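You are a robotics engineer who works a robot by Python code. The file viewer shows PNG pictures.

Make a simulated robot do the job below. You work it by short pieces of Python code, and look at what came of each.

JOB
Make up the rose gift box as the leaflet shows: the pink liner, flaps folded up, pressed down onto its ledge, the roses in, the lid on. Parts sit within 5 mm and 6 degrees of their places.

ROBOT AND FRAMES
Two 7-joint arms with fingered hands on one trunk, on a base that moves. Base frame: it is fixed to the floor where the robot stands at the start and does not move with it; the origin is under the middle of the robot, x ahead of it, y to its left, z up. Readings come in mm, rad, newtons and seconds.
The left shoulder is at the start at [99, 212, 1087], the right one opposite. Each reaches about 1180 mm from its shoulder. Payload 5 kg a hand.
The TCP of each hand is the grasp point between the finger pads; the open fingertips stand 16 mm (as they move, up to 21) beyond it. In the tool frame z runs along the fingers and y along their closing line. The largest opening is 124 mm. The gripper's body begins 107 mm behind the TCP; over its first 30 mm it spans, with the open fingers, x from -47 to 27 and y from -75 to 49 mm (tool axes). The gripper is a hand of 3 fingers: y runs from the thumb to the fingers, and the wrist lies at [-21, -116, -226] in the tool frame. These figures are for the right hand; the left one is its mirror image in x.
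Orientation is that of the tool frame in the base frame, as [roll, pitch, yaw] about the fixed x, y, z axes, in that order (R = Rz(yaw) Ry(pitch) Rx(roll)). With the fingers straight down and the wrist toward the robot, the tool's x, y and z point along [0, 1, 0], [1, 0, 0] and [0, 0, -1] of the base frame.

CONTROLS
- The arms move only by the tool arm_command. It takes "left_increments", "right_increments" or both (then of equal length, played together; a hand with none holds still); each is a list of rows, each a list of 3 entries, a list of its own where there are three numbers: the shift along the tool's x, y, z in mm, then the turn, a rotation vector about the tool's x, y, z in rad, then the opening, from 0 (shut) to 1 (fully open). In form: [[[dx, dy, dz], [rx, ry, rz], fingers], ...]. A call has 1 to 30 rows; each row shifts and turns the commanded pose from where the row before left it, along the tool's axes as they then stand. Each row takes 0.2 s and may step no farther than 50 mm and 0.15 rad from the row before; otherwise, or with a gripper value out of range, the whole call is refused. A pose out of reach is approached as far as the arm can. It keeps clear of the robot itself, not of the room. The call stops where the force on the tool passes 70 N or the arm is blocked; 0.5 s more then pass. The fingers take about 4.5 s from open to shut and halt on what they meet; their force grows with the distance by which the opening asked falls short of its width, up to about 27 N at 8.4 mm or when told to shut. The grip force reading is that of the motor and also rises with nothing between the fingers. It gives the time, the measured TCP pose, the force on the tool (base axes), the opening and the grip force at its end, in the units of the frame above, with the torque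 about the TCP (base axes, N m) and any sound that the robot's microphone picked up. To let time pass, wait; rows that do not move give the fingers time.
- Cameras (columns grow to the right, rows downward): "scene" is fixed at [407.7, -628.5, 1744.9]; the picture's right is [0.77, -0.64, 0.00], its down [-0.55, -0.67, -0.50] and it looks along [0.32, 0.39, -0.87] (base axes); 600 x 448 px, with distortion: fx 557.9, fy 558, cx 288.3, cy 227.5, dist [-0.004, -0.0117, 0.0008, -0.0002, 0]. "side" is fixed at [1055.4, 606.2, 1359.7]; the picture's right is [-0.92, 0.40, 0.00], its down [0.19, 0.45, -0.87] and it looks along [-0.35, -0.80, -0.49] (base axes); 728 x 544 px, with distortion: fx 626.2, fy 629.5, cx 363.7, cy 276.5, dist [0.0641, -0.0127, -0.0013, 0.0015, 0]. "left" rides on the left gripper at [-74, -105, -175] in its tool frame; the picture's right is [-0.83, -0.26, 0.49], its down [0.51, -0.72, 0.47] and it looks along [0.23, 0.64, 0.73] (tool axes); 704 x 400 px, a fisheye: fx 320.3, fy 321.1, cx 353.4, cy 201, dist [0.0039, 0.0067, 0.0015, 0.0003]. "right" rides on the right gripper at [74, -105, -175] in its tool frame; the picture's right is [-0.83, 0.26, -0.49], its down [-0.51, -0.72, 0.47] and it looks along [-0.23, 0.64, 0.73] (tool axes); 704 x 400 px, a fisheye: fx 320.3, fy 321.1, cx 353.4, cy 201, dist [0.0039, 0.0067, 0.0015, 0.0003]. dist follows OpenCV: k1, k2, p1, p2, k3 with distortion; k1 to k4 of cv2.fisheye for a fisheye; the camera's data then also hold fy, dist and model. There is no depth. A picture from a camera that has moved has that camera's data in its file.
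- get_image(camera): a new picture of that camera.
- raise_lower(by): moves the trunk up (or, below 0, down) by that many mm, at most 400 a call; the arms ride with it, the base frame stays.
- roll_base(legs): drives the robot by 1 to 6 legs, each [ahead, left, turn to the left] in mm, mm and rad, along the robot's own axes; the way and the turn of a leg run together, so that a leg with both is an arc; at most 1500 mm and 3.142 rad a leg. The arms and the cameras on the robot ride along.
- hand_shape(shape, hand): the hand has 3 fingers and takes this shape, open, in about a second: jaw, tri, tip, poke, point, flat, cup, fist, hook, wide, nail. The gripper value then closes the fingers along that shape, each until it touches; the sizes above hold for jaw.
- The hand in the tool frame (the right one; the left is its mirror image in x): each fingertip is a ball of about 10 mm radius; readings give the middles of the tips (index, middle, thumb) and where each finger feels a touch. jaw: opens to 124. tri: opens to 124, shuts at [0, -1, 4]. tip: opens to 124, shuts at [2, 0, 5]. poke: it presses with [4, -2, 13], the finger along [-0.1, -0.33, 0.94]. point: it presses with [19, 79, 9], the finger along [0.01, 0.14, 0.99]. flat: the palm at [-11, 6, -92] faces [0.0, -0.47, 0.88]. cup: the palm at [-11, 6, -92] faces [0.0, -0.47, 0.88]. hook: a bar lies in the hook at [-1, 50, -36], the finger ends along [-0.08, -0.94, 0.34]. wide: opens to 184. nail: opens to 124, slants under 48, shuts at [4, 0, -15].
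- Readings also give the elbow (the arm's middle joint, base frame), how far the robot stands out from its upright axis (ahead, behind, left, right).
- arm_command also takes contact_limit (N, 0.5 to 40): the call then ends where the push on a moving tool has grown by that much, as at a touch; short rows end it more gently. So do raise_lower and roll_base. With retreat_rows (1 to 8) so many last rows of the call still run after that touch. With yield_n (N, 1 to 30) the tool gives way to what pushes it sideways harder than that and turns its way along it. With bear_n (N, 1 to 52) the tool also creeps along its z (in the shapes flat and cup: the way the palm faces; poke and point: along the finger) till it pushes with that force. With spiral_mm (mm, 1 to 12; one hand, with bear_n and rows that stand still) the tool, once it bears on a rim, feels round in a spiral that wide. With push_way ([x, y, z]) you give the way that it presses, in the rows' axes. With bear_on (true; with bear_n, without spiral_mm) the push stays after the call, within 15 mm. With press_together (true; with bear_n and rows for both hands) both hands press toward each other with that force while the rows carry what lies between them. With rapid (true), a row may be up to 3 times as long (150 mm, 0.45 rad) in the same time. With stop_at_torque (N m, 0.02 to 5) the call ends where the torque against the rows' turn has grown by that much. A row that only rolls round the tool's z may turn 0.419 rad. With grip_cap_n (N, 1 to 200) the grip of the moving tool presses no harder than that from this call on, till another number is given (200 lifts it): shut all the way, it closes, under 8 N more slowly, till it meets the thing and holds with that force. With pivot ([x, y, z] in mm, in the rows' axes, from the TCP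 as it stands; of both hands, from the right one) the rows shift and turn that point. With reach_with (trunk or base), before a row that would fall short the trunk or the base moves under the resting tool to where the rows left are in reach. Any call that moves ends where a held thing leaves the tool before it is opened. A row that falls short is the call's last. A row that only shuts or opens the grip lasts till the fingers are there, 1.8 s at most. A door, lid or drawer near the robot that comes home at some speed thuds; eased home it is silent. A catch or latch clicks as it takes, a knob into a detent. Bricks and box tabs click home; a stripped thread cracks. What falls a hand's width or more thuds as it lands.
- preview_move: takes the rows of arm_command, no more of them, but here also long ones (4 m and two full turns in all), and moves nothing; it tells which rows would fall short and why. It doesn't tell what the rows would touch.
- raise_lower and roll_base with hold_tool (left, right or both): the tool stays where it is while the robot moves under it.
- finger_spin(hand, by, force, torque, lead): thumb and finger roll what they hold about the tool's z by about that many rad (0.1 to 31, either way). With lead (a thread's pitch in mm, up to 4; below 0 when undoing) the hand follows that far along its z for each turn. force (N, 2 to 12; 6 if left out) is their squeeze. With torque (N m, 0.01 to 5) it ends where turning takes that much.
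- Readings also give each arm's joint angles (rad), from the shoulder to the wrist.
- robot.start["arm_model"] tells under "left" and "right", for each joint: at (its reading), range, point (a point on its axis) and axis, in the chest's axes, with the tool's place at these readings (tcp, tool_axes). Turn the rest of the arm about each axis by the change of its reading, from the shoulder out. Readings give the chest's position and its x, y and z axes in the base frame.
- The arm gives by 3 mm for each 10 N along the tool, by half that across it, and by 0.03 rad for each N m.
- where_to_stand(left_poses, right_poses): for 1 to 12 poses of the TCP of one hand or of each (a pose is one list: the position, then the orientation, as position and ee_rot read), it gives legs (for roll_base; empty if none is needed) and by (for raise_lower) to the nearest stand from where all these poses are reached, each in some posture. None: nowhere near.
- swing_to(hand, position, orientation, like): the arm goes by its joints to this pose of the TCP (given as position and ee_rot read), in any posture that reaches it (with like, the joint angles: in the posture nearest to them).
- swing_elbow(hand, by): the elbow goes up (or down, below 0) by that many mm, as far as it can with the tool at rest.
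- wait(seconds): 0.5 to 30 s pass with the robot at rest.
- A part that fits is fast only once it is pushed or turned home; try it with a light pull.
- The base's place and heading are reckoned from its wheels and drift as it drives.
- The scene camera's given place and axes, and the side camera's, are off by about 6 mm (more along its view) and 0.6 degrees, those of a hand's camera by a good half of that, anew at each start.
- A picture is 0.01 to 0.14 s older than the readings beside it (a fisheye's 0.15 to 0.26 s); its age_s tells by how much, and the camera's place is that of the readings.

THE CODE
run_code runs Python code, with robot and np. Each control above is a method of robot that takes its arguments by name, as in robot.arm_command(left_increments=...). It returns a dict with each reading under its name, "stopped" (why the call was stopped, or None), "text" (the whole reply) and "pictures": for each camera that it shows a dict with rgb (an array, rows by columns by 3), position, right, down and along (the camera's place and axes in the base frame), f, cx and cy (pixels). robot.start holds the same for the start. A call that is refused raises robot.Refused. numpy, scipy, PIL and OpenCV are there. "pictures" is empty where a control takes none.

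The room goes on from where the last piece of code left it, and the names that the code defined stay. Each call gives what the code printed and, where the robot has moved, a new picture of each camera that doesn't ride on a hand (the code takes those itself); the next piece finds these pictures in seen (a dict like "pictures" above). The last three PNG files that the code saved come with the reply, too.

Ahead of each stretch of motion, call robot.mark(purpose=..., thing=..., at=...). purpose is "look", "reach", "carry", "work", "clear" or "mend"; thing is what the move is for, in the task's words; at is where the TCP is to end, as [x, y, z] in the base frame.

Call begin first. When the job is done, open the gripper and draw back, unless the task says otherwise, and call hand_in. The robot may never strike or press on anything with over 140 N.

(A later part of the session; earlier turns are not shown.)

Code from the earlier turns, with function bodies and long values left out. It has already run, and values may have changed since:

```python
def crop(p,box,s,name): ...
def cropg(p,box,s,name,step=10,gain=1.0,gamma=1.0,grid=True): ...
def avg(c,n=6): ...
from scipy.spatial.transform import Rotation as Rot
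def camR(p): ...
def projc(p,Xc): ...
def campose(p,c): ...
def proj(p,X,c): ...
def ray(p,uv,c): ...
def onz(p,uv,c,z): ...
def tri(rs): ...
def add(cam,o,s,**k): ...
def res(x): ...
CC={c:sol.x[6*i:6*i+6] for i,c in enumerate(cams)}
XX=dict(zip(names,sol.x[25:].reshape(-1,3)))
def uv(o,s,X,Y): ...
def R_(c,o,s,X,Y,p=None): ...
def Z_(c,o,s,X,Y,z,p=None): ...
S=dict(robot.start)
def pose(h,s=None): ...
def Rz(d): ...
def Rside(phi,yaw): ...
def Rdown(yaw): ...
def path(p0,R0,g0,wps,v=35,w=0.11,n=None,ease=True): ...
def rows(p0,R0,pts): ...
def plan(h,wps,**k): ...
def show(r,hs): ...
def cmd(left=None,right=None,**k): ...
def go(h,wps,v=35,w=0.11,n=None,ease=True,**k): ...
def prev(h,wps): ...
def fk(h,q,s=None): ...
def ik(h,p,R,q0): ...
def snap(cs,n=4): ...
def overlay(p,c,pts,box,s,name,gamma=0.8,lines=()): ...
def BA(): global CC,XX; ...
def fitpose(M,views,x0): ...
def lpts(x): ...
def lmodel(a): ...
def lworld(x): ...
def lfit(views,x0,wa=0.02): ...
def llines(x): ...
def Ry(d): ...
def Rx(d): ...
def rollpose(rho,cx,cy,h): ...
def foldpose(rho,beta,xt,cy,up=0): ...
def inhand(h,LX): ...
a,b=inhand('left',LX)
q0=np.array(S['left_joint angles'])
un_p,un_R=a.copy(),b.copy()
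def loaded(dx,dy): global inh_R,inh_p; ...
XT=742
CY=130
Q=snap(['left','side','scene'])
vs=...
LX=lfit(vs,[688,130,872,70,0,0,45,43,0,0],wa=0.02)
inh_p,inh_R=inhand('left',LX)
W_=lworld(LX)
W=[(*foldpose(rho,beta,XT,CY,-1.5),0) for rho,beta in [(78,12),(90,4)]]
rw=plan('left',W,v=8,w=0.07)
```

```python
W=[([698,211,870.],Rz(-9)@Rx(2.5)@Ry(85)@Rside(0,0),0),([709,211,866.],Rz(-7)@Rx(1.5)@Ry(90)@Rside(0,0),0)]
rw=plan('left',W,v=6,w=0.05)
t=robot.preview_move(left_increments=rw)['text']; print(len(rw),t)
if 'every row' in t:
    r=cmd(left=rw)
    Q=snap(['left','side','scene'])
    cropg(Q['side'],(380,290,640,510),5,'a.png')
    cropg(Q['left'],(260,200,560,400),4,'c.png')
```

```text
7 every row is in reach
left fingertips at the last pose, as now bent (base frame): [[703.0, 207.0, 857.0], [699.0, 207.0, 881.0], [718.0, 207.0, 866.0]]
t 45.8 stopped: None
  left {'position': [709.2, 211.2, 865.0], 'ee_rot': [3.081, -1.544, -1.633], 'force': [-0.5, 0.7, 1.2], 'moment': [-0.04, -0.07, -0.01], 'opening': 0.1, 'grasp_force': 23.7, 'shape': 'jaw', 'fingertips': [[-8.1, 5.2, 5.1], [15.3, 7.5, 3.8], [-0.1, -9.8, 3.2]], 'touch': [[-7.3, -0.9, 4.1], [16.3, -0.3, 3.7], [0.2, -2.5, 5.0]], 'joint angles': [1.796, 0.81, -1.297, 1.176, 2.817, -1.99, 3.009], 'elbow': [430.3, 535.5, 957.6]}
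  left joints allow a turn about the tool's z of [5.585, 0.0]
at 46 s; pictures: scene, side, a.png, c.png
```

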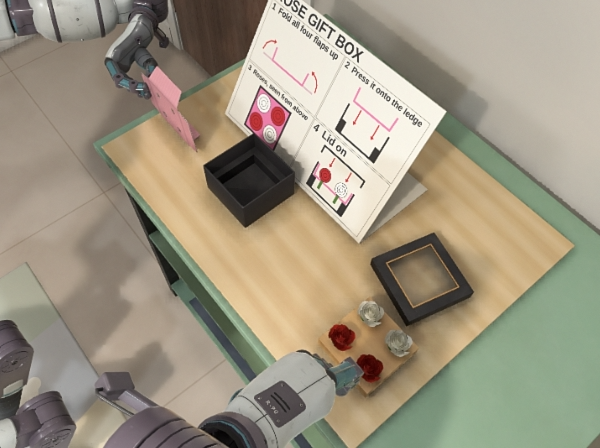

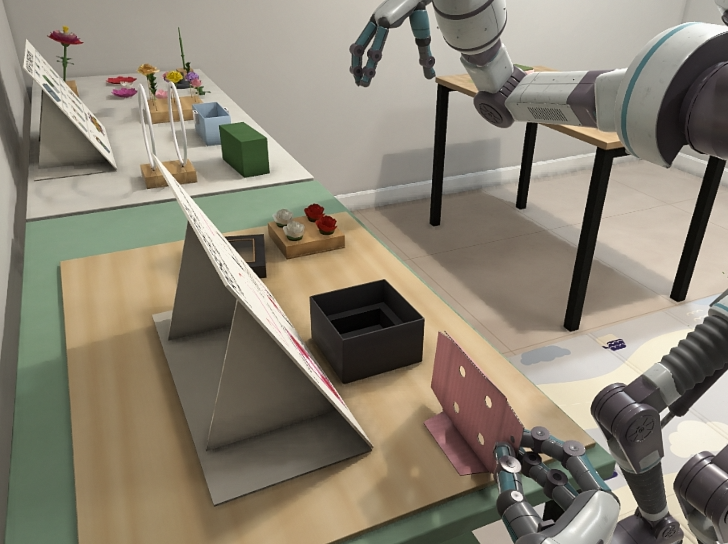

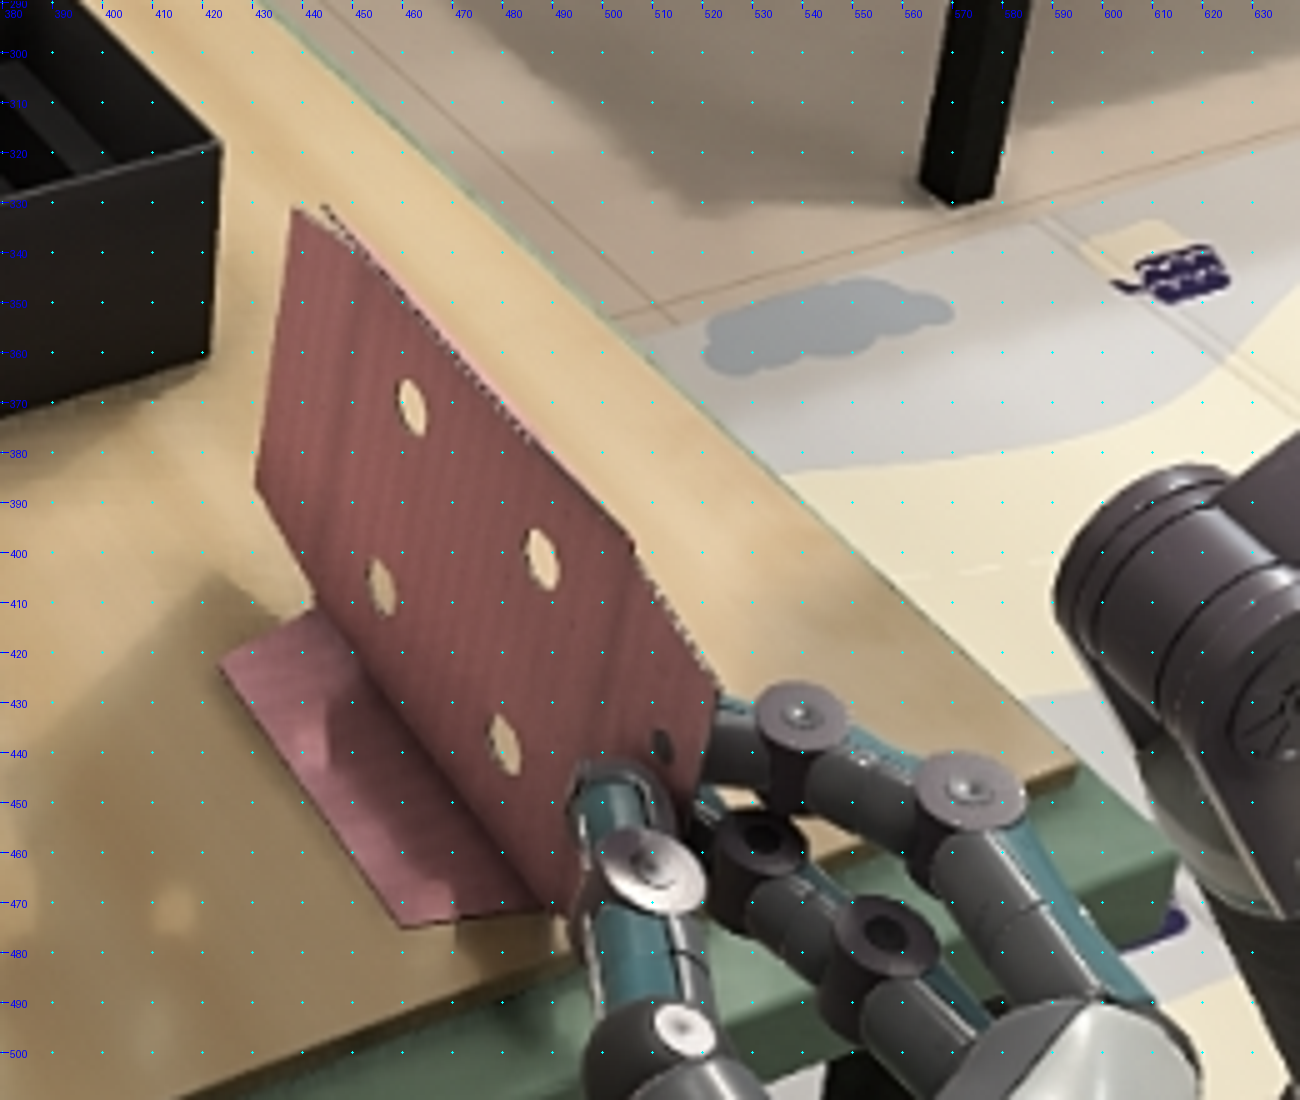

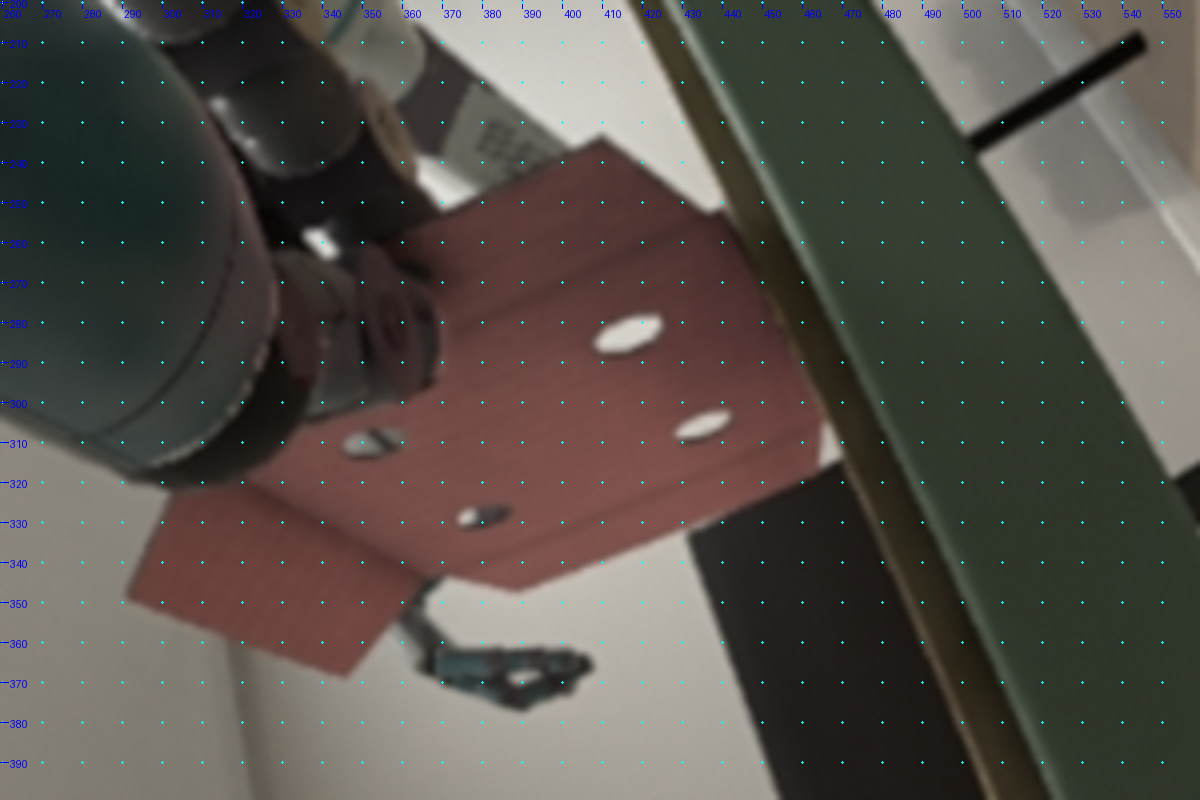

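```python
BC=np.mean([XX[k] for k in ('btFL','btFR','btNL','btNR')],0)
def Rright(phi,yaw=0):  # fingers on top, pointing +y and down by phi
    f=np.radians(phi)
    return Rz(yaw)@np.array([[-1,0,0],[0,np.sin(f),np.cos(f)],[0,np.cos(f),-np.sin(f)]]).T
def chain(cL,al,tL,tR,dL=26,dR=27):
    # al: floor slope (right end up); tL,tR fold angles
    u=lambda a:np.array([0,np.cos(np.radians(a)),np.sin(np.radians(a))])
    cR=cL+110*u(180-al)
    return cL+dL*u(tL-al),cR+dR*u(180-al-tR)
cL=np.array([735,-20,985.])
WL=[];WR=[]
for al,tL,tR in [(20,0,0),(45,88,0),(0,43,88)]:
    a_,b_=chain(cL,al,tL,tR); WL.append((a_,Rside(tL-al,0),0)); WR.append((b_,Rright(al+tR),0)); print(a_,b_)
WL.append((BC+[0,55+19,14],Rside(44,1),0)); WR.append((BC+[0,0,15],Rright(90),0))
r=prev('left',WL); r=prev('right',WR)
for h,W in (('left',WL),('right',WR)):
    q=np.array(S[h+'_joint angles'])
    for i,(p,R,g) in enumerate(path(*pose(h),0,W,n=31)):
        q,e=ik(h,p,R,q)
        if i%3==0: print(p,q,round(e,1),fk(h,q)[2][3],fk(h,q)[2][5])
```

```text
[735.     4.43 976.11] [ 735.   -148.74 1031.86]
[ 735.     -0.98 1002.73] [ 735.   -116.87 1081.87]
[ 735.     -0.98 1002.73] [ 735.   -130.94 1011.98]
every row is in reach
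left fingertips at the last pose, as now bent (base frame): [[751.0, -21.0, 890.0], [726.0, -20.0, 889.0], [743.0, -31.0, 902.0]]
every row is in reach
right fingertips at the last pose, as now bent (base frame): [[735.0, -24.0, 893.0], [760.0, -23.0, 892.0], [744.0, -167.0, 895.0]]
[710.68 199.55 870.5 ] [ 1.8   0.81 -1.29  1.21  2.8  -1.95  2.97] 0.0 [427.56 535.38 959.5 ] [848.87 410.74 902.44]
[716.1  156.84 890.54] [ 1.8   0.82 -1.24  1.32  2.72 -1.79  2.84] 0.0 [424.59 539.85 963.3 ] [835.58 376.32 938.17]
[722.36 107.59 913.79] [ 1.79  0.83 -1.18  1.45  2.62 -1.6   2.7 ] 0.0 [421.71 543.03 964.2 ] [813.85 337.11 974.39]
[728.4   59.84 937.4 ] [ 1.77  0.84 -1.13  1.59  2.5  -1.37  2.54] 0.0 [417.96 545.07 960.02] [ 784.21  299.39 1002.38]
[733.    22.69 958.57] [ 1.73  0.84 -1.07  1.71  2.37 -1.14  2.36] 0.0 [410.83 547.43 949.08] [ 750.02  270.15 1015.09]
[734.98   4.86 974.87] [ 1.65  0.85 -1.01  1.81  2.25 -0.91  2.15] 0.0 [396.42 552.01 929.91] [ 716.64  256.27 1009.23]
[735.     1.85 987.31] [ 1.88  0.85 -1.13  1.84  2.02 -1.06  2.4 ] 0.0 [424.79 550.84 997.92] [ 713.72  230.1  1097.63]
[735.    -0.06 997.21] [ 2.1   0.78 -1.24  1.82  1.87 -1.31  2.6 ] 0.0 [ 461.5   523.52 1062.75] [ 713.72  177.89 1177.76]
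[ 735.     -0.91 1002.24] [ 2.25  0.67 -1.34  1.77  1.79 -1.55  2.7 ] 0.0 [ 493.46  481.55 1117.45] [ 713.73  113.5  1228.45]
[736.34  -4.39 984.72] [ 2.29  0.62 -1.4   1.75  1.75 -1.62  2.74] 0.0 [ 506.52  459.57 1130.04] [ 714.48   79.74 1223.8 ]
[742.9  -21.01 896.78] [ 2.19  0.59 -1.46  1.76  1.65 -1.53  2.76] 0.0 [ 514.28  449.95 1090.13] [ 720.21   60.43 1136.71]
[ 500.22 -506.54 1094.21] [ 0.55  1.31  0.89  2.19  1.53 -1.75  0.4 ] 0.0 [ 112.47 -681.07  989.1 ] [ 378.32 -541.18 1314.72]
[ 555.71 -436.4  1071.99] [ 0.56  1.31  0.73  2.21  1.59 -1.44  0.36] 0.0 [ 117.81 -679.96  984.88] [ 418.24 -520.5  1268.75]
[ 616.58 -357.71 1052.46] [ 0.63  1.35  0.44  2.18  1.71 -1.01  0.2 ] 0.0 [ 130.46 -682.5  1000.77] [ 476.83 -501.23 1209.19]
[ 672.71 -280.3  1039.34] [ 1.03  1.15 -0.02  2.07  1.85 -0.88 -0.14] 0.0 [ 207.61 -648.06  921.31] [ 554.36 -481.23 1140.87]
[ 714.49 -212.25 1033.2 ] [ 1.15  0.8  -0.09  1.89  2.04 -1.   -0.55] 0.0 [ 296.79 -554.07  817.23] [ 645.14 -453.86 1071.95]
[ 734.16 -159.18 1031.87] [ 1.24  0.53 -0.09  1.66  2.24 -1.23 -0.91] 0.0 [ 366.77 -449.99  770.3 ] [ 735.86 -412.78 1012.48]
[ 735.   -121.11 1071.  ] [ 1.46  0.57 -0.25  1.65  2.13 -1.33 -0.8 ] 0.0 [ 423.13 -461.03  838.7 ] [ 756.27 -370.47 1116.35]
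[ 735.   -120.66 1071.77] [ 1.67  0.63 -0.43  1.64  1.96 -1.49 -0.67] 0.0 [ 456.   -481.44  917.14] [ 756.27 -334.48 1207.84]
[ 735.   -129.57 1033.07] [ 1.79  0.64 -0.6   1.65  1.81 -1.64 -0.62] 0.0 [ 472.09 -482.83  958.75] [ 756.27 -283.76 1234.22]
[ 736.78 -123.07  976.89] [ 1.79  0.64 -0.7   1.67  1.7  -1.67 -0.62] 0.0 [ 473.98 -477.52  953.35] [ 758.06 -243.47 1199.9 ]
[742.9  -95.01 897.78] [ 1.7   0.61 -0.75  1.68  1.61 -1.59 -0.65] 0.0 [ 466.84 -466.3   916.98] [ 764.17 -210.73 1123.27]
at 46 s; pictures: scene, side
```

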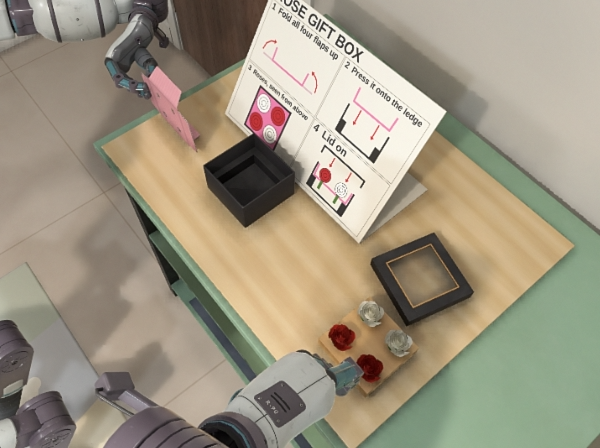

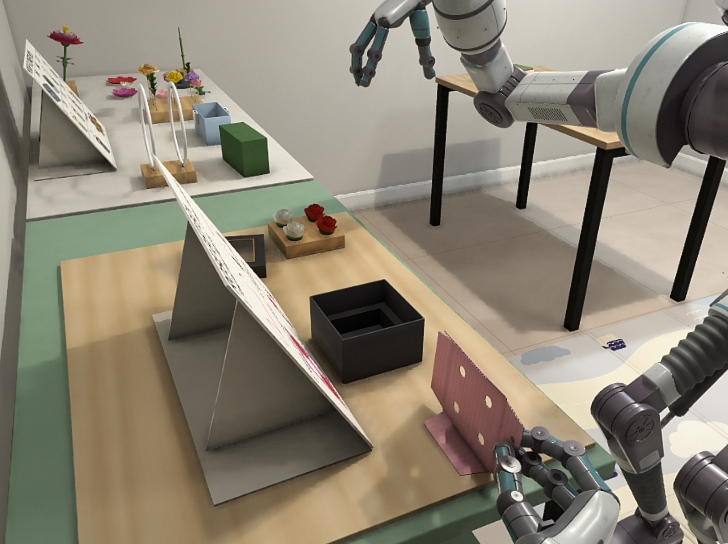

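```python
def both(WL,WR,n,**k):
    return cmd(left=plan('left',WL,n=n),right=plan('right',WR,n=n),**k)
cL=np.array([735,-25,975.]); al=32
a_,b_=chain(cL,al,0,0)
p,R=pose('left')
WL=[(p+[-8,-8,62],Rz(-3)@Ry(58)@Rside(0,0),0),(a_,Rside(-al,0),0)]
Rr=Rright(al); WR=[(b_-Rr[:,2]*42,Rr,0.3)]
robot.mark(purpose='reach',thing='right flap of the pink liner',at=[float(x) for x in b_])
r=both(WL,WR,21)
Q=snap(['left','side','scene','right'])
cropg(Q['side'],(280,120,520,340),5,'a.png')
cropg(Q['right'],(140,100,440,400),4,'b.png')
cropg(Q['left'],(260,200,560,400),4,'c.png')
```

```text
t 50.7 stopped: None
  left {'position': [733.9, -2.9, 960.8], 'ee_rot': [-1.013, -0.004, -3.14], 'force': [-0.5, -0.6, 1.0], 'moment': [-0.01, 0.0, 0.0], 'opening': 0.1, 'grasp_force': 18.5, 'shape': 'jaw', 'fingertips': [[-11.3, 3.0, 5.4], [17.3, 4.9, 5.2], [1.7, -5.0, -0.2]], 'joint angles': [1.511, 0.812, -0.949, 1.787, 2.428, -0.815, 1.892], 'elbow': [384.0, 537.4, 877.6]}
  right {'position': [734.5, -175.1, 1069.1], 'ee_rot': [2.131, -0.003, 3.142], 'force': [0.3, -0.6, -1.3], 'moment': [-0.01, -0.01, 0.01], 'opening': 37.5, 'grasp_force': 0.1, 'shape': 'jaw', 'fingertips': [[8.1, 23.8, 4.2], [-16.3, 27.0, 4.2], [0.6, -24.0, 2.4]], 'joint angles': [1.424, 0.665, -0.248, 1.597, 2.316, -1.307, -0.923], 'elbow': [393.1, -499.6, 845.0]}
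  left joints allow a turn about the tool's z of [4.887, -1.571]
  right joints allow a turn about the tool's z of [3.84, -2.094]
at 51 s; pictures: scene, side, a.png, b.png, c.png
```

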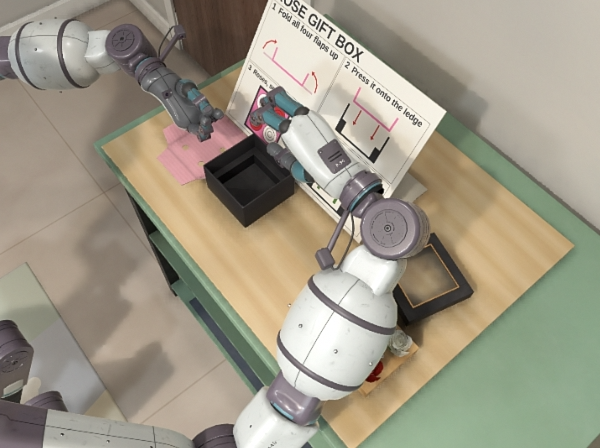

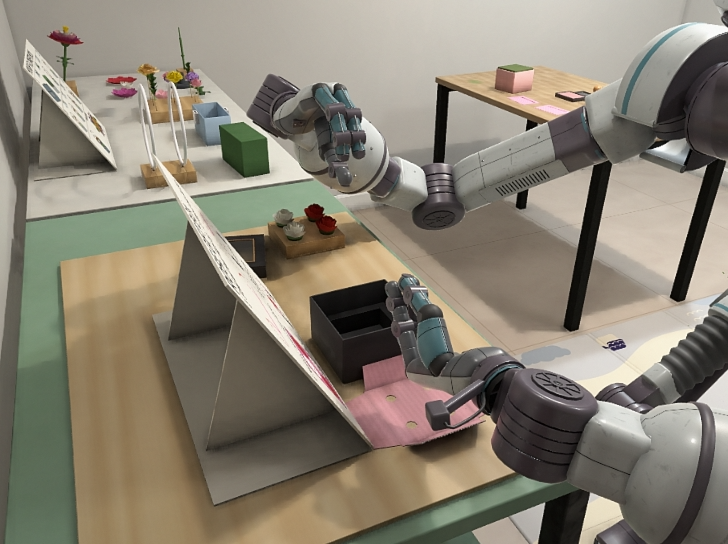

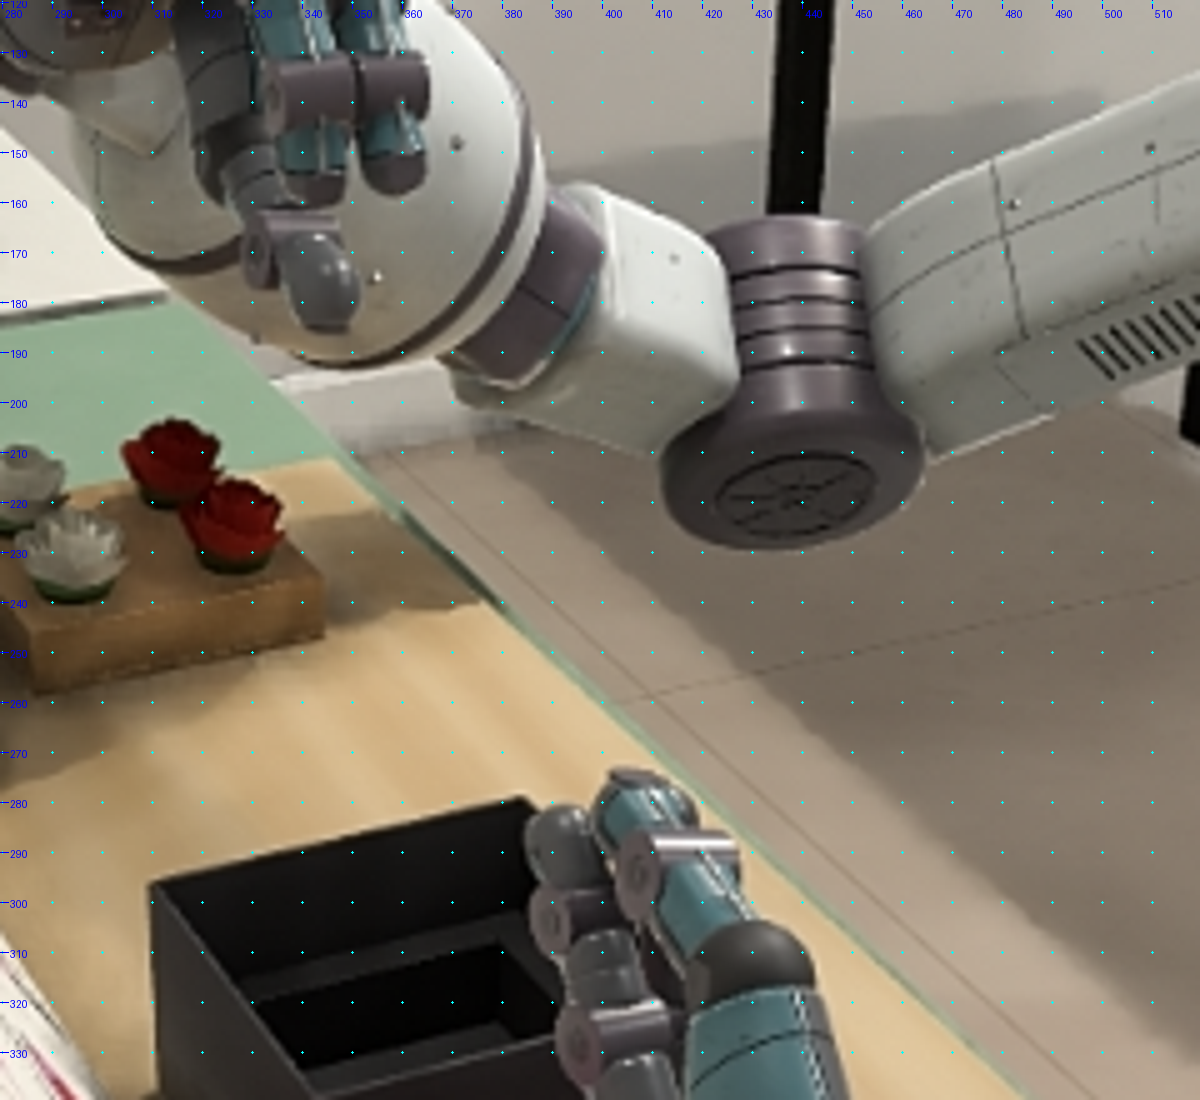

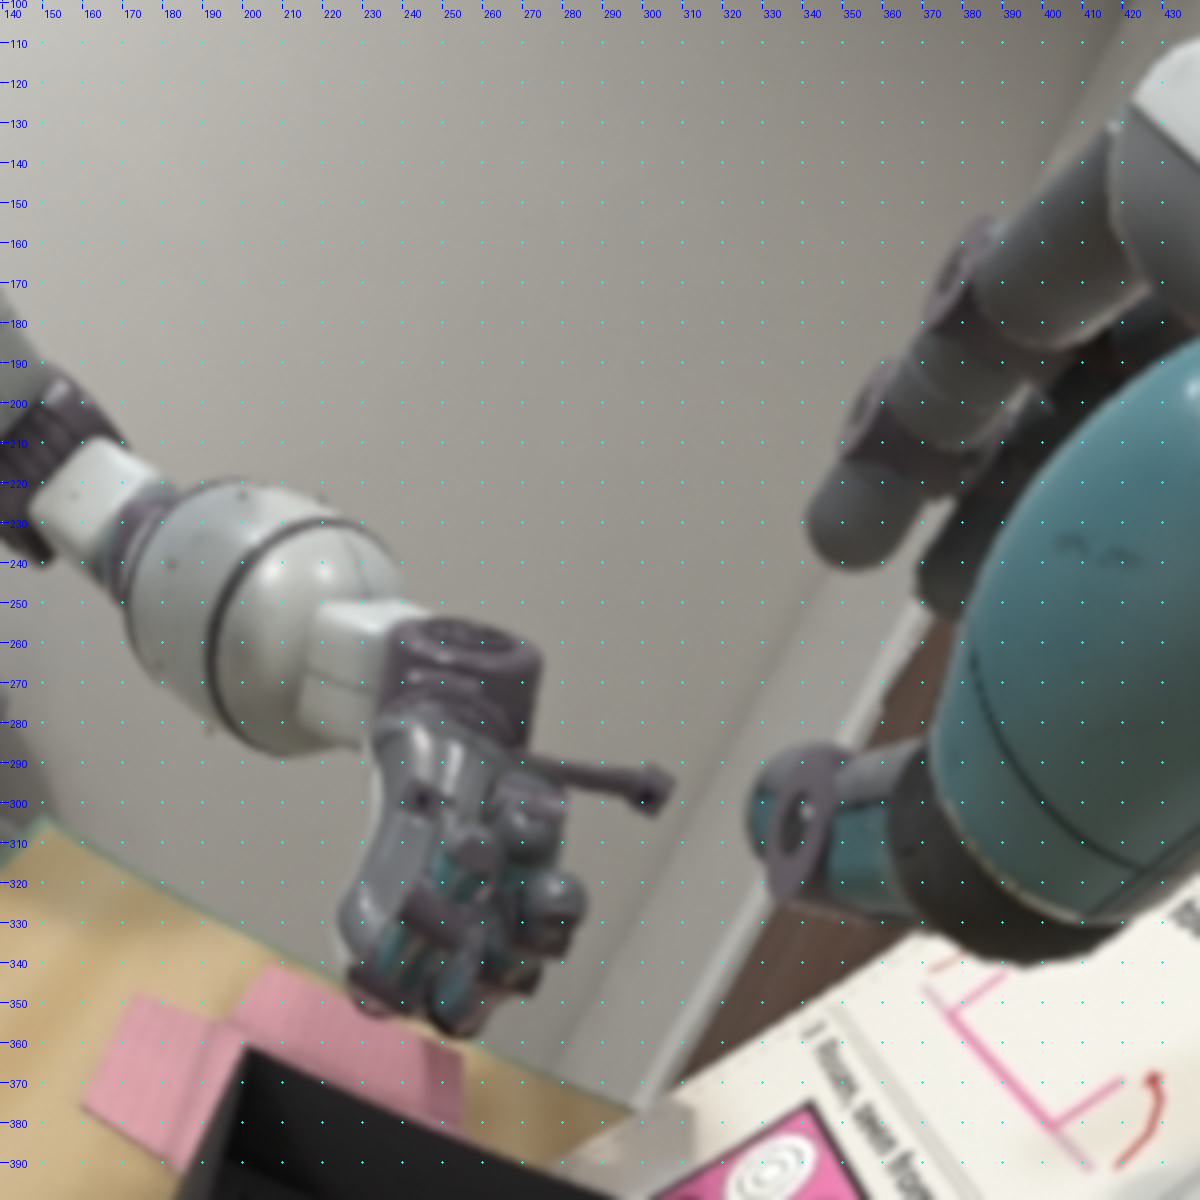

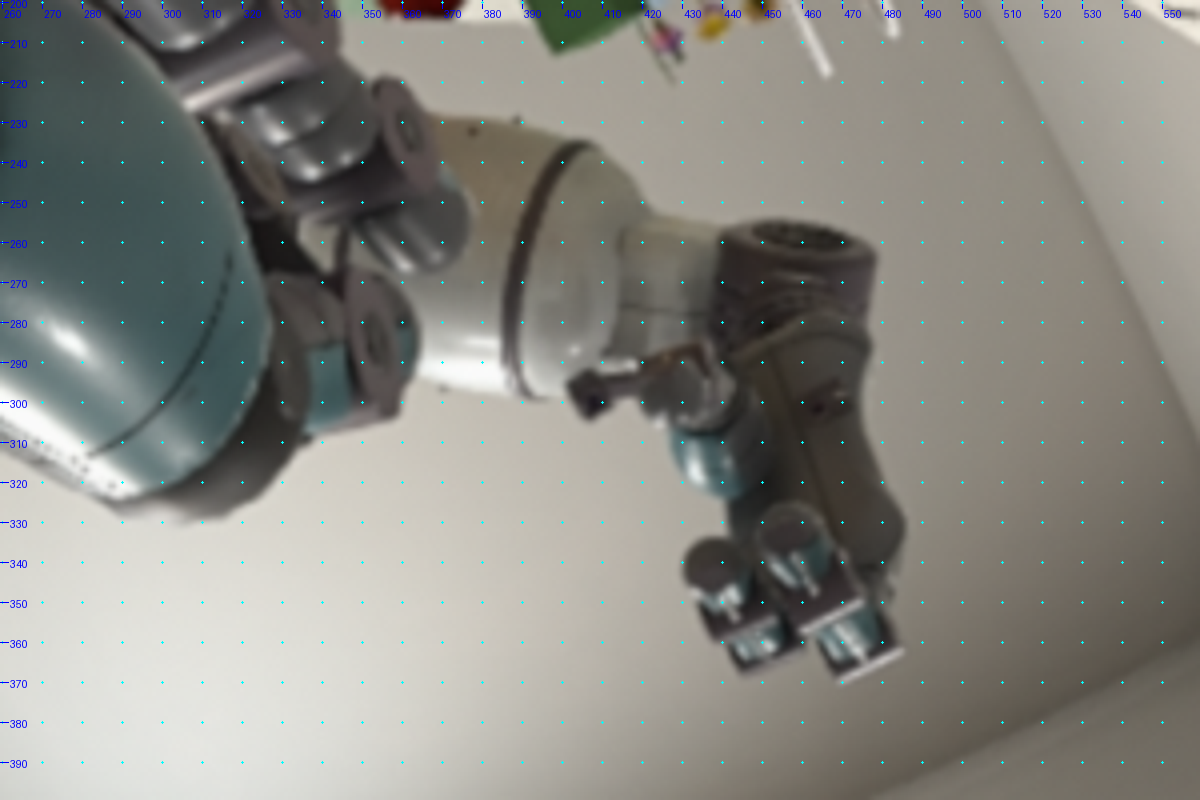

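```python
print(r['text'])
cropg(Q['side'],(300,310,520,490),6,'a.png',gamma=0.8)
cropg(Q['scene'],(140,85,310,235),7,'b.png',gamma=0.8)
overlay(Q['left'],CC['left'],list(XX.values()),(0,0,704,400),2,'c.png')
```

```text
clock: 50.7
left_position: [733.9, -2.9, 960.8]
left_ee_rot: [-1.013, -0.004, -3.14]
left_force: [-0.5, -0.6, 1.0]
left_moment: [-0.01, 0.0, 0.0]
left_opening: 0.1
left_grasp_force: 18.5
left_shape: jaw
left_fingertips: [[-11.3, 3.0, 5.4], [17.3, 4.9, 5.2], [1.7, -5.0, -0.2]]
left_joint angles: [1.511, 0.812, -0.949, 1.787, 2.428, -0.815, 1.892]
left_elbow: [384.0, 537.4, 877.6]
right_position: [734.5, -175.1, 1069.1]
right_ee_rot: [2.131, -0.003, 3.142]
right_force: [0.3, -0.6, -1.3]
right_moment: [-0.01, -0.01, 0.01]
right_opening: 37.5
right_grasp_force: 0.1
right_shape: jaw
right_fingertips: [[8.1, 23.8, 4.2], [-16.3, 27.0, 4.2], [0.6, -24.0, 2.4]]
right_joint angles: [1.424, 0.665, -0.248, 1.597, 2.316, -1.307, -0.923]
right_elbow: [393.1, -499.6, 845.0]
left joints allow a turn about the tool's z of: [4.887, -1.571]
right joints allow a turn about the tool's z of: [3.84, -2.094]
trunk travel left (down, up): [-277.0, 287.0]
robot x, y, heading: [-0.6, 2.2, -0.0]
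stands out: [824.0, 297.0, 635.0, 588.0]
chest position: [81.9, -0.6, 1099.8]
chest axes: [[0.8084, 0.0, -0.5886], [0.0, 1.0, 0.0], [0.5886, 0.0, 0.8084]]
at 51 s; pictures: a.png, b.png, c.png
```

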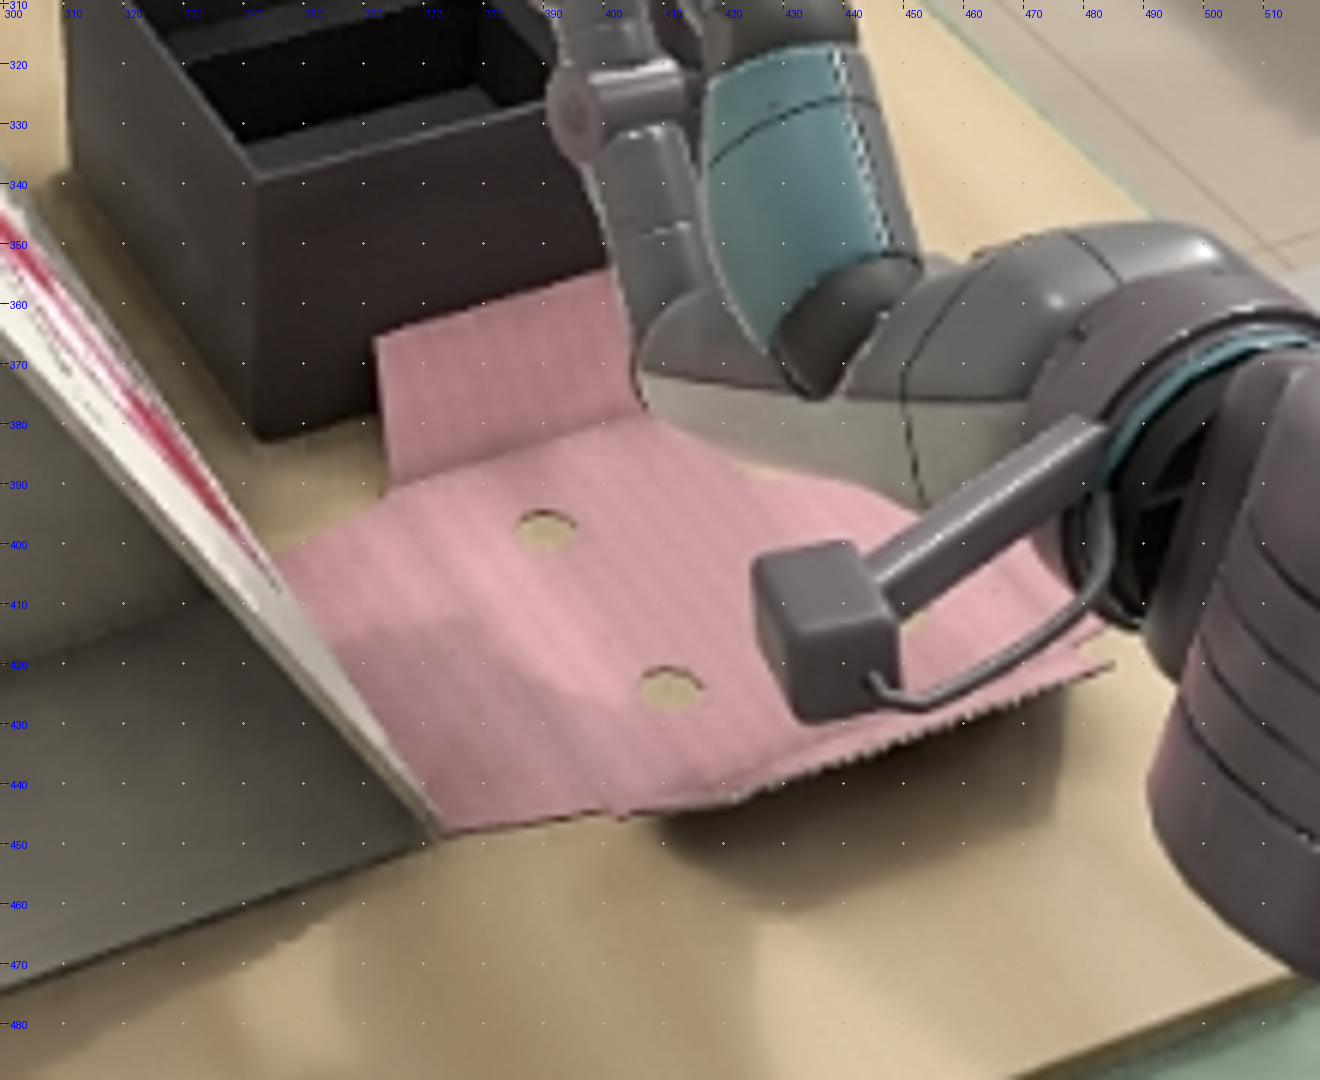

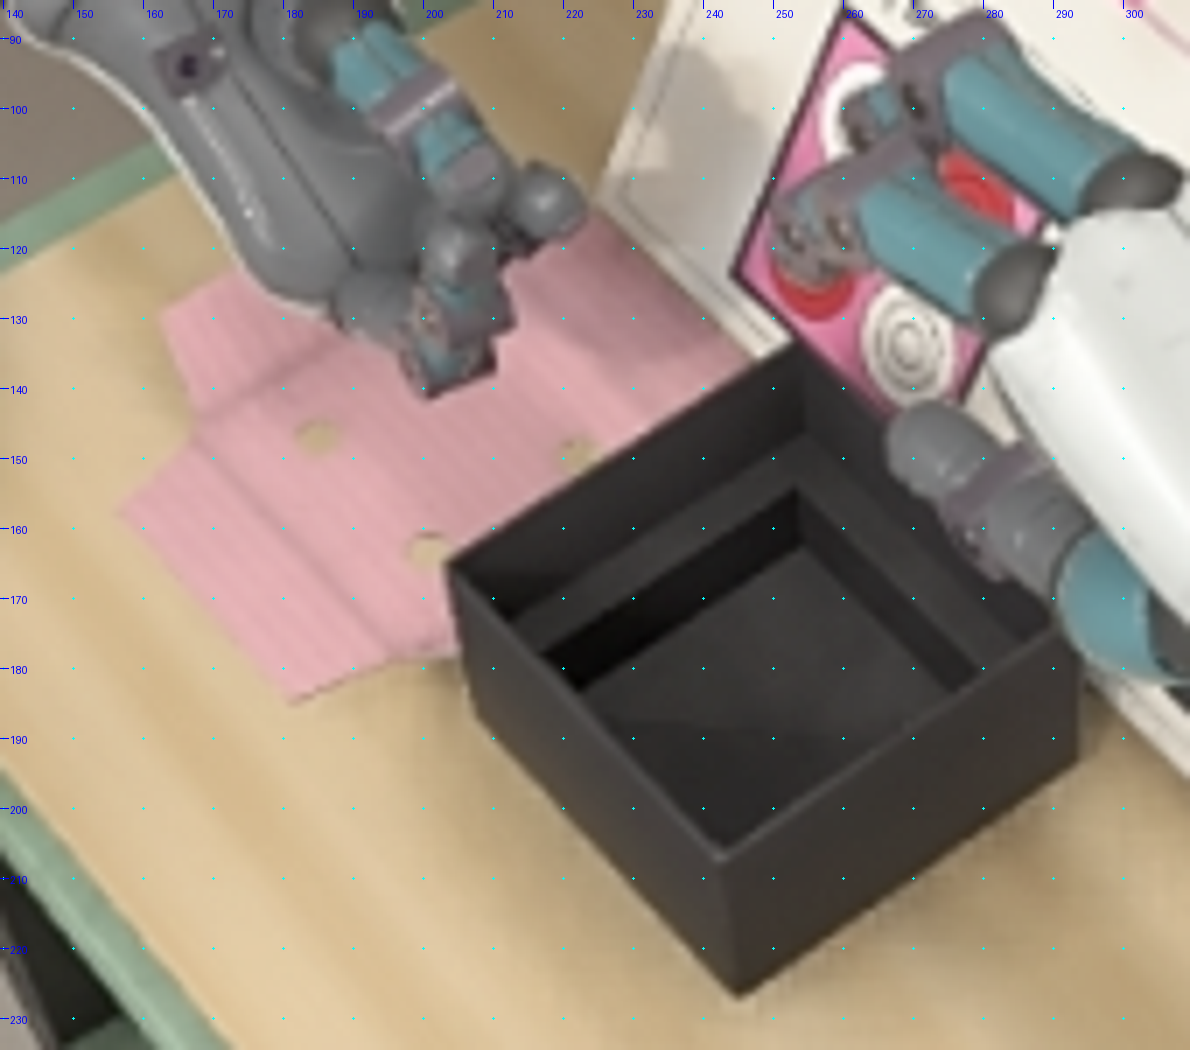

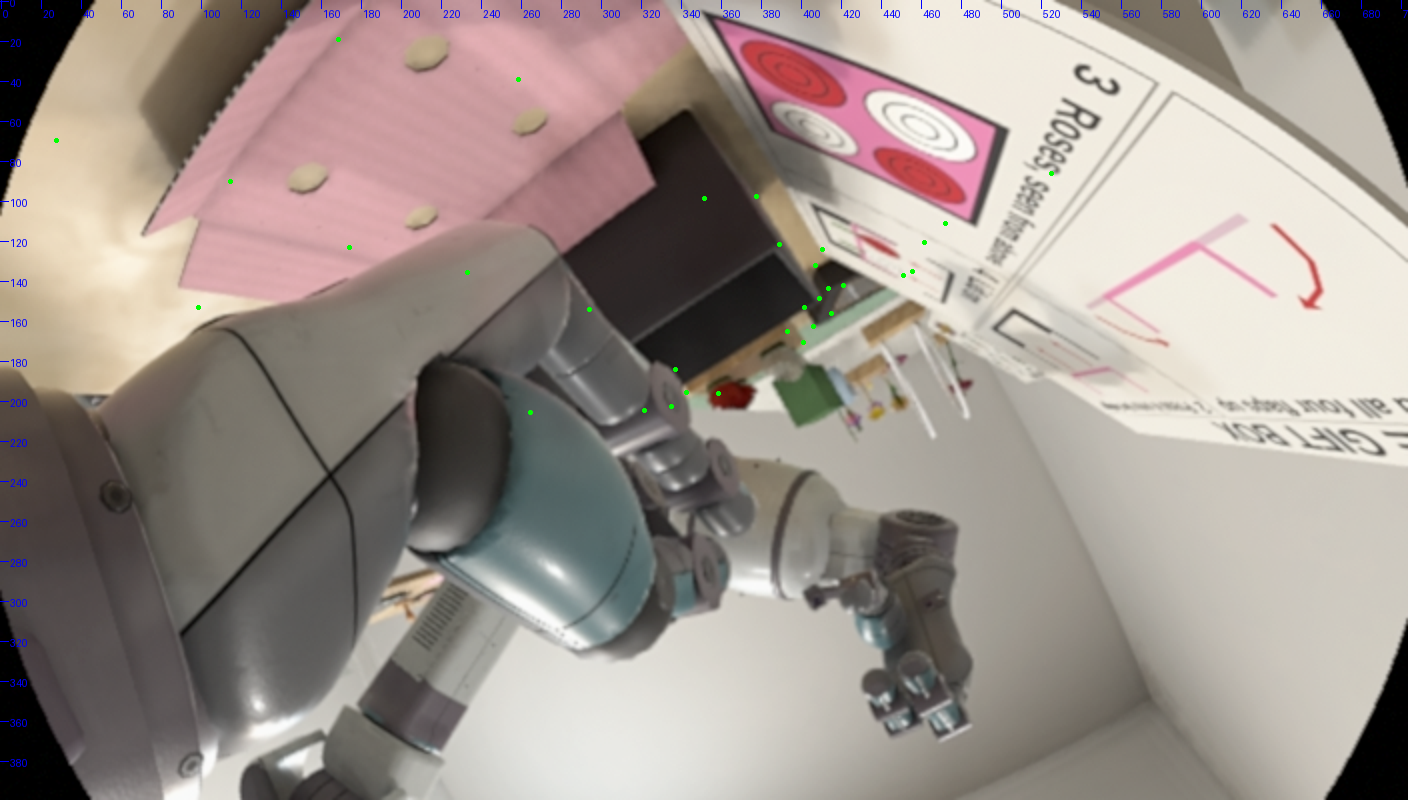

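```python
vs=[('side',Q['side'],(300,310),6,dict(hFR=(546,532),hFL=(670,688),fRF=(374,339),fFL=(440,834),fLN=(1115,664),cFL=(620,818))),
('scene',Q['scene'],(140,85),7,dict(hNL=(317,437),hNR=(430,551),fNL=(115,514),fNR=(291,705),fLN=(158,311))),
('left',Q['left'],(0,0),2,dict(hFL=(427,53),hFR=(530,122),hNL=(308,178),hNR=(421,217),fRF=(657,185),fLN=(142,236),fNL=(179,288)))]
LX=lfit(vs,[730,50,811,0,0,0,0,0,43,43],wa=0.02)
W_=lworld(LX)
for k in W_: print(k,W_[k])
pts,ln=llines(LX)
overlay(Q['side'],CC['side'],pts,(300,310,520,490),6,'a.png',lines=ln)
print(XX['leafBL'],XX['leafBR'])
```

```text
liner xyz, roll(y) pitch(x) yaw, F N L R [727.86  47.66 810.65   1.29  -0.23   1.5    1.65  -2.14  40.91  44.18] rms 0.5695768531461136
hFL [755.11  76.38 809.91]
hFR [756.58  20.4  810.13]
hNL [699.15  74.92 811.16]
hNR [700.61  18.94 811.39]
fFL [815.84  94.97 809.45]
fFR [818.2    5.   809.81]
fNL [637.53  90.31 811.19]
fNR [639.89   0.34 811.56]
fLF [771.22 129.75 831.7 ]
fLN [681.28 127.41 833.72]
fRF [775.45 -30.56 833.79]
fRN [685.5  -32.91 835.81]
cFL [781.39 104.07 809.19]
cFR [784.27  -5.89 809.64]
cNL [671.46 101.2  811.66]
cNR [674.34  -8.76 812.11]
[817.01  97.57 815.19] [ 828.47 -321.37  812.67]
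at 51 s; pictures: a.png
```

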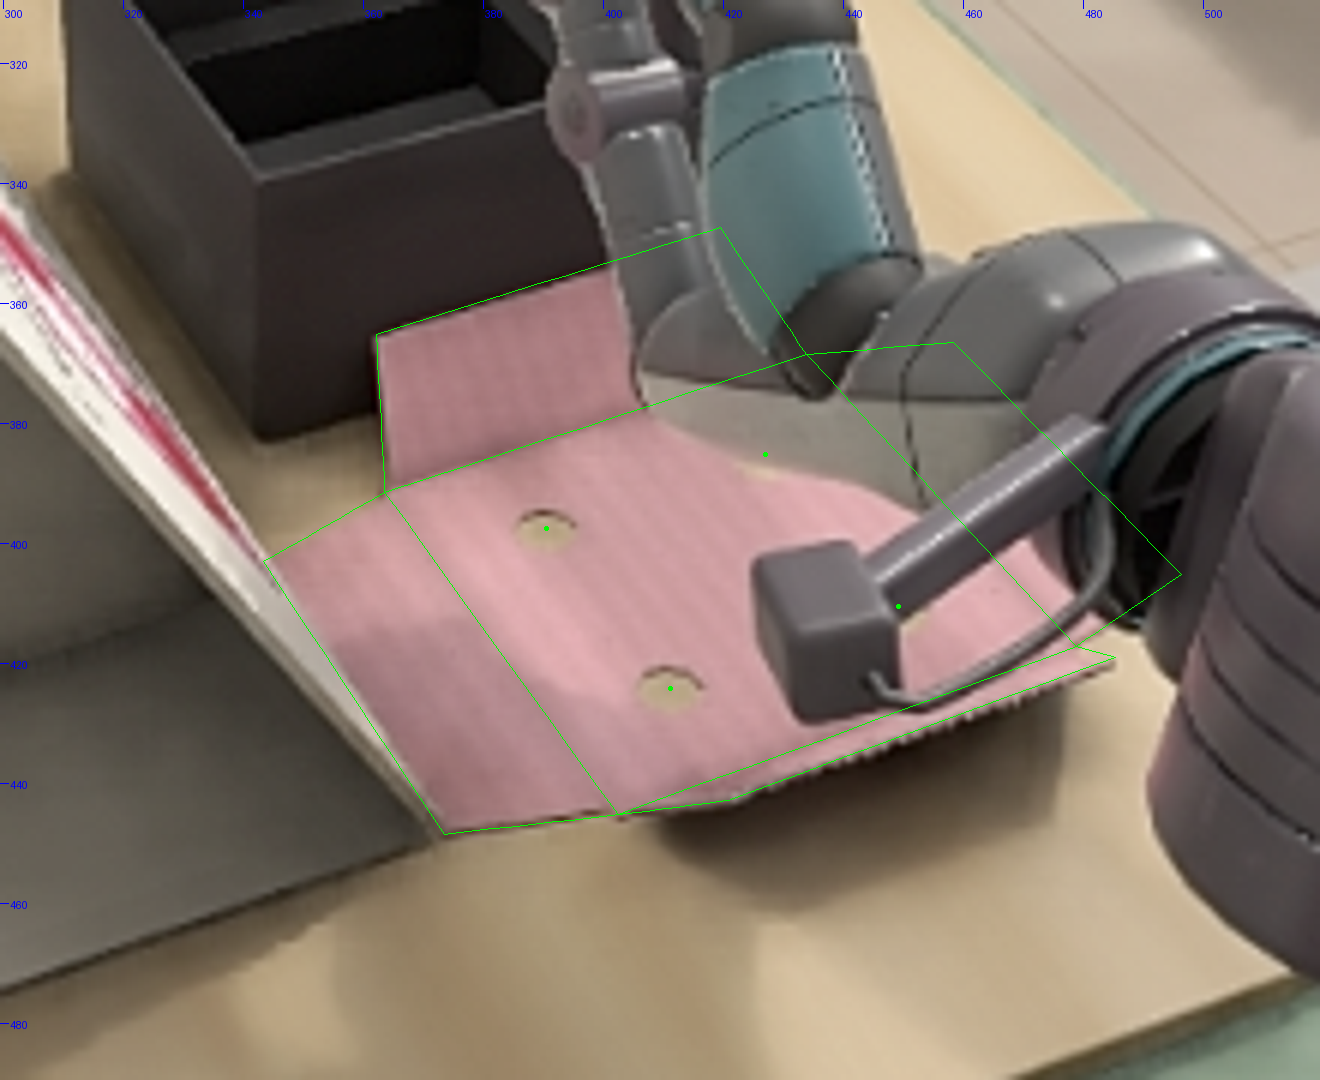

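```python
def Rpro(phi,yaw=0): return Rz(yaw)@Rx(phi)@Ry(180)@Rside(0,0)
cr=np.array([726.4,102.6,811]); Rg=Rpro(58,1.5)
pgr=lambda s:cr-Rg[:,2]*(s+4)
W=[([733,40,955],Rx(8)@Ry(-60)@Rside(-32,0),.1),([730,95,930],Rx(17)@Ry(-125)@Rside(-32,0),.2),(pgr(62),Rg,.27)]
W2=W+[(pgr(24),Rg,0),([690,200,868],Ry(45)@Rpro(40),0),([709,205,866],Ry(98)@Rpro(40),0),([690,205,880],Rpro(40),0),([690,205,870],Ry(-45)@Rpro(40),0),([670,205,866],Ry(-98)@Rpro(40),0),([720,100,920],Ry(-30)@Rpro(40),0),(BC+[0,74,14],Rpro(40),0)]
r=prev('left',W2)
q=np.array(S['left_joint angles'])
for i,(p,R,g) in enumerate(path(*pose('left'),0,W2,n=100,ease=False)):
    q,e=ik('left',p,R,q)
    if i%4==0: print(p,q,round(e,1),fk('left',q)[2][3],fk('left',q)[2][5])
```

```text
every row is in reach
left fingertips at the last pose, as now bent (base frame): [[733.0, -27.0, 896.0], [761.0, -28.0, 898.0], [746.0, -18.0, 893.0]]
[733.89   1.03 960.72] [ 1.5   0.81 -0.93  1.78  2.4  -0.83  1.8 ] 0.0 [381.06 537.24 878.91] [716.12 254.03 940.73]
[733.62  17.53 959.06] [ 1.48  0.79 -0.86  1.73  2.31 -0.9   1.45] 0.0 [380.34 532.28 870.43] [730.23 271.66 947.57]
[733.14  35.23 955.94] [ 1.45  0.78 -0.78  1.71  2.23 -0.94  1.08] 0.0 [378.75 528.77 863.35] [739.44 289.55 958.09]
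[732.45  54.48 951.05] [ 1.44  0.75 -0.7   1.67  2.18 -1.03  0.7 ] 0.0 [382.48 521.05 857.33] [753.35 307.2  971.45]
[731.33  75.29 942.1 ] [ 1.44  0.73 -0.64  1.64  2.13 -1.11  0.31] 0.0 [385.15 515.52 853.31] [761.87 323.96 986.31]
[729.95  95.62 929.55] [ 1.42  0.73 -0.57  1.64  2.08 -1.16 -0.07] 0.0 [382.3  514.27 848.27] [759.92 338.45 999.22]
[727.62 119.26 905.67] [ 1.4   0.72 -0.52  1.64  2.05 -1.26 -0.48] 0.0 [378.98 513.42 843.33] [ 758.9   351.77 1004.04]
[725.6  136.63 874.14] [ 1.35  0.73 -0.48  1.67  1.99 -1.31 -0.87] 0.0 [366.55 516.37 833.25] [745.75 357.63 998.5 ]
[725.86 123.34 841.54] [ 1.32  0.71 -0.49  1.68  1.95 -1.29 -0.99] 0.0 [360.72 508.64 818.46] [741.5  341.54 971.37]
[718.61 133.88 841.58] [ 1.3   0.7  -0.47  1.61  2.06 -1.32 -0.87] 0.0 [356.7  507.24 813.08] [754.31 363.37 945.39]
[693.93 189.86 864.37] [ 1.23  0.76 -0.42  1.55  2.29 -1.37 -0.63] 0.0 [327.33 530.99 813.63] [747.92 433.61 913.24]
[693.41 202.28 867.64] [ 1.23  0.78 -0.47  1.48  2.41 -1.36 -0.33] 0.0 [322.66 536.32 816.04] [752.68 449.46 877.94]
[705.52 204.61 866.37] [ 1.26  0.79 -0.56  1.41  2.48 -1.36 -0.  ] 0.0 [330.09 538.04 824.47] [763.83 451.79 851.46]
[708.48 205.   866.39] [ 1.27  0.79 -0.58  1.4   2.49 -1.36  0.07] 0.0 [331.28 538.51 826.11] [765.35 452.18 846.69]
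[703.75 205.   869.87] [ 1.26  0.77 -0.49  1.44  2.42 -1.38 -0.27] 0.0 [331.62 533.22 819.93] [763.68 452.18 875.2 ]
[696.88 205.   874.93] [ 1.22  0.76 -0.39  1.51  2.35 -1.37 -0.6 ] 0.0 [323.52 531.92 811.56] [749.34 452.18 904.35]
[691.31 205.   879.04] [ 1.17  0.75 -0.29  1.6   2.29 -1.37 -0.93] 0.0 [310.26 529.56 798.64] [727.08 452.18 927.37]
[690.   205.   879.21] [ 1.1   0.72 -0.18  1.68  2.23 -1.37 -1.28] 0.0 [294.83 521.6  779.71] [702.8  452.18 937.95]
[690.   205.   872.58] [ 1.02  0.67 -0.08  1.75  2.17 -1.39 -1.65] 0.0 [275.25 506.37 753.95] [677.58 452.18 931.39]
[687.44 205.   868.67] [ 0.94  0.61  0.02  1.8   2.12 -1.43 -2.04] 0.0 [253.63 484.91 726.07] [651.98 452.18 917.21]
[674.82 205.   866.54] [ 0.86  0.53  0.11  1.86  2.08 -1.47 -2.45] 0.0 [226.69 458.23 697.43] [622.56 452.18 896.28]
[671.07 203.3  867.72] [ 0.84  0.5   0.14  1.87  2.06 -1.5  -2.61] 0.0 [219.64 445.55 687.48] [614.56 450.48 888.26]
[686.34 176.9  889.99] [ 0.95  0.56  0.02  1.87  2.07 -1.4  -2.14] 0.0 [258.92 467.49 715.77] [643.24 424.08 931.89]
[709.45 128.71 915.31] [ 1.11  0.58 -0.14  1.82  2.06 -1.31 -1.68] 0.0 [316.63 467.72 746.62] [687.34 375.9  971.2 ]
[728.97  61.56 915.54] [ 1.24  0.53 -0.31  1.73  2.02 -1.24 -1.27] 0.0 [366.   443.53 764.96] [731.74 308.74 975.59]
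at 51 s; pictures: scene, side
```

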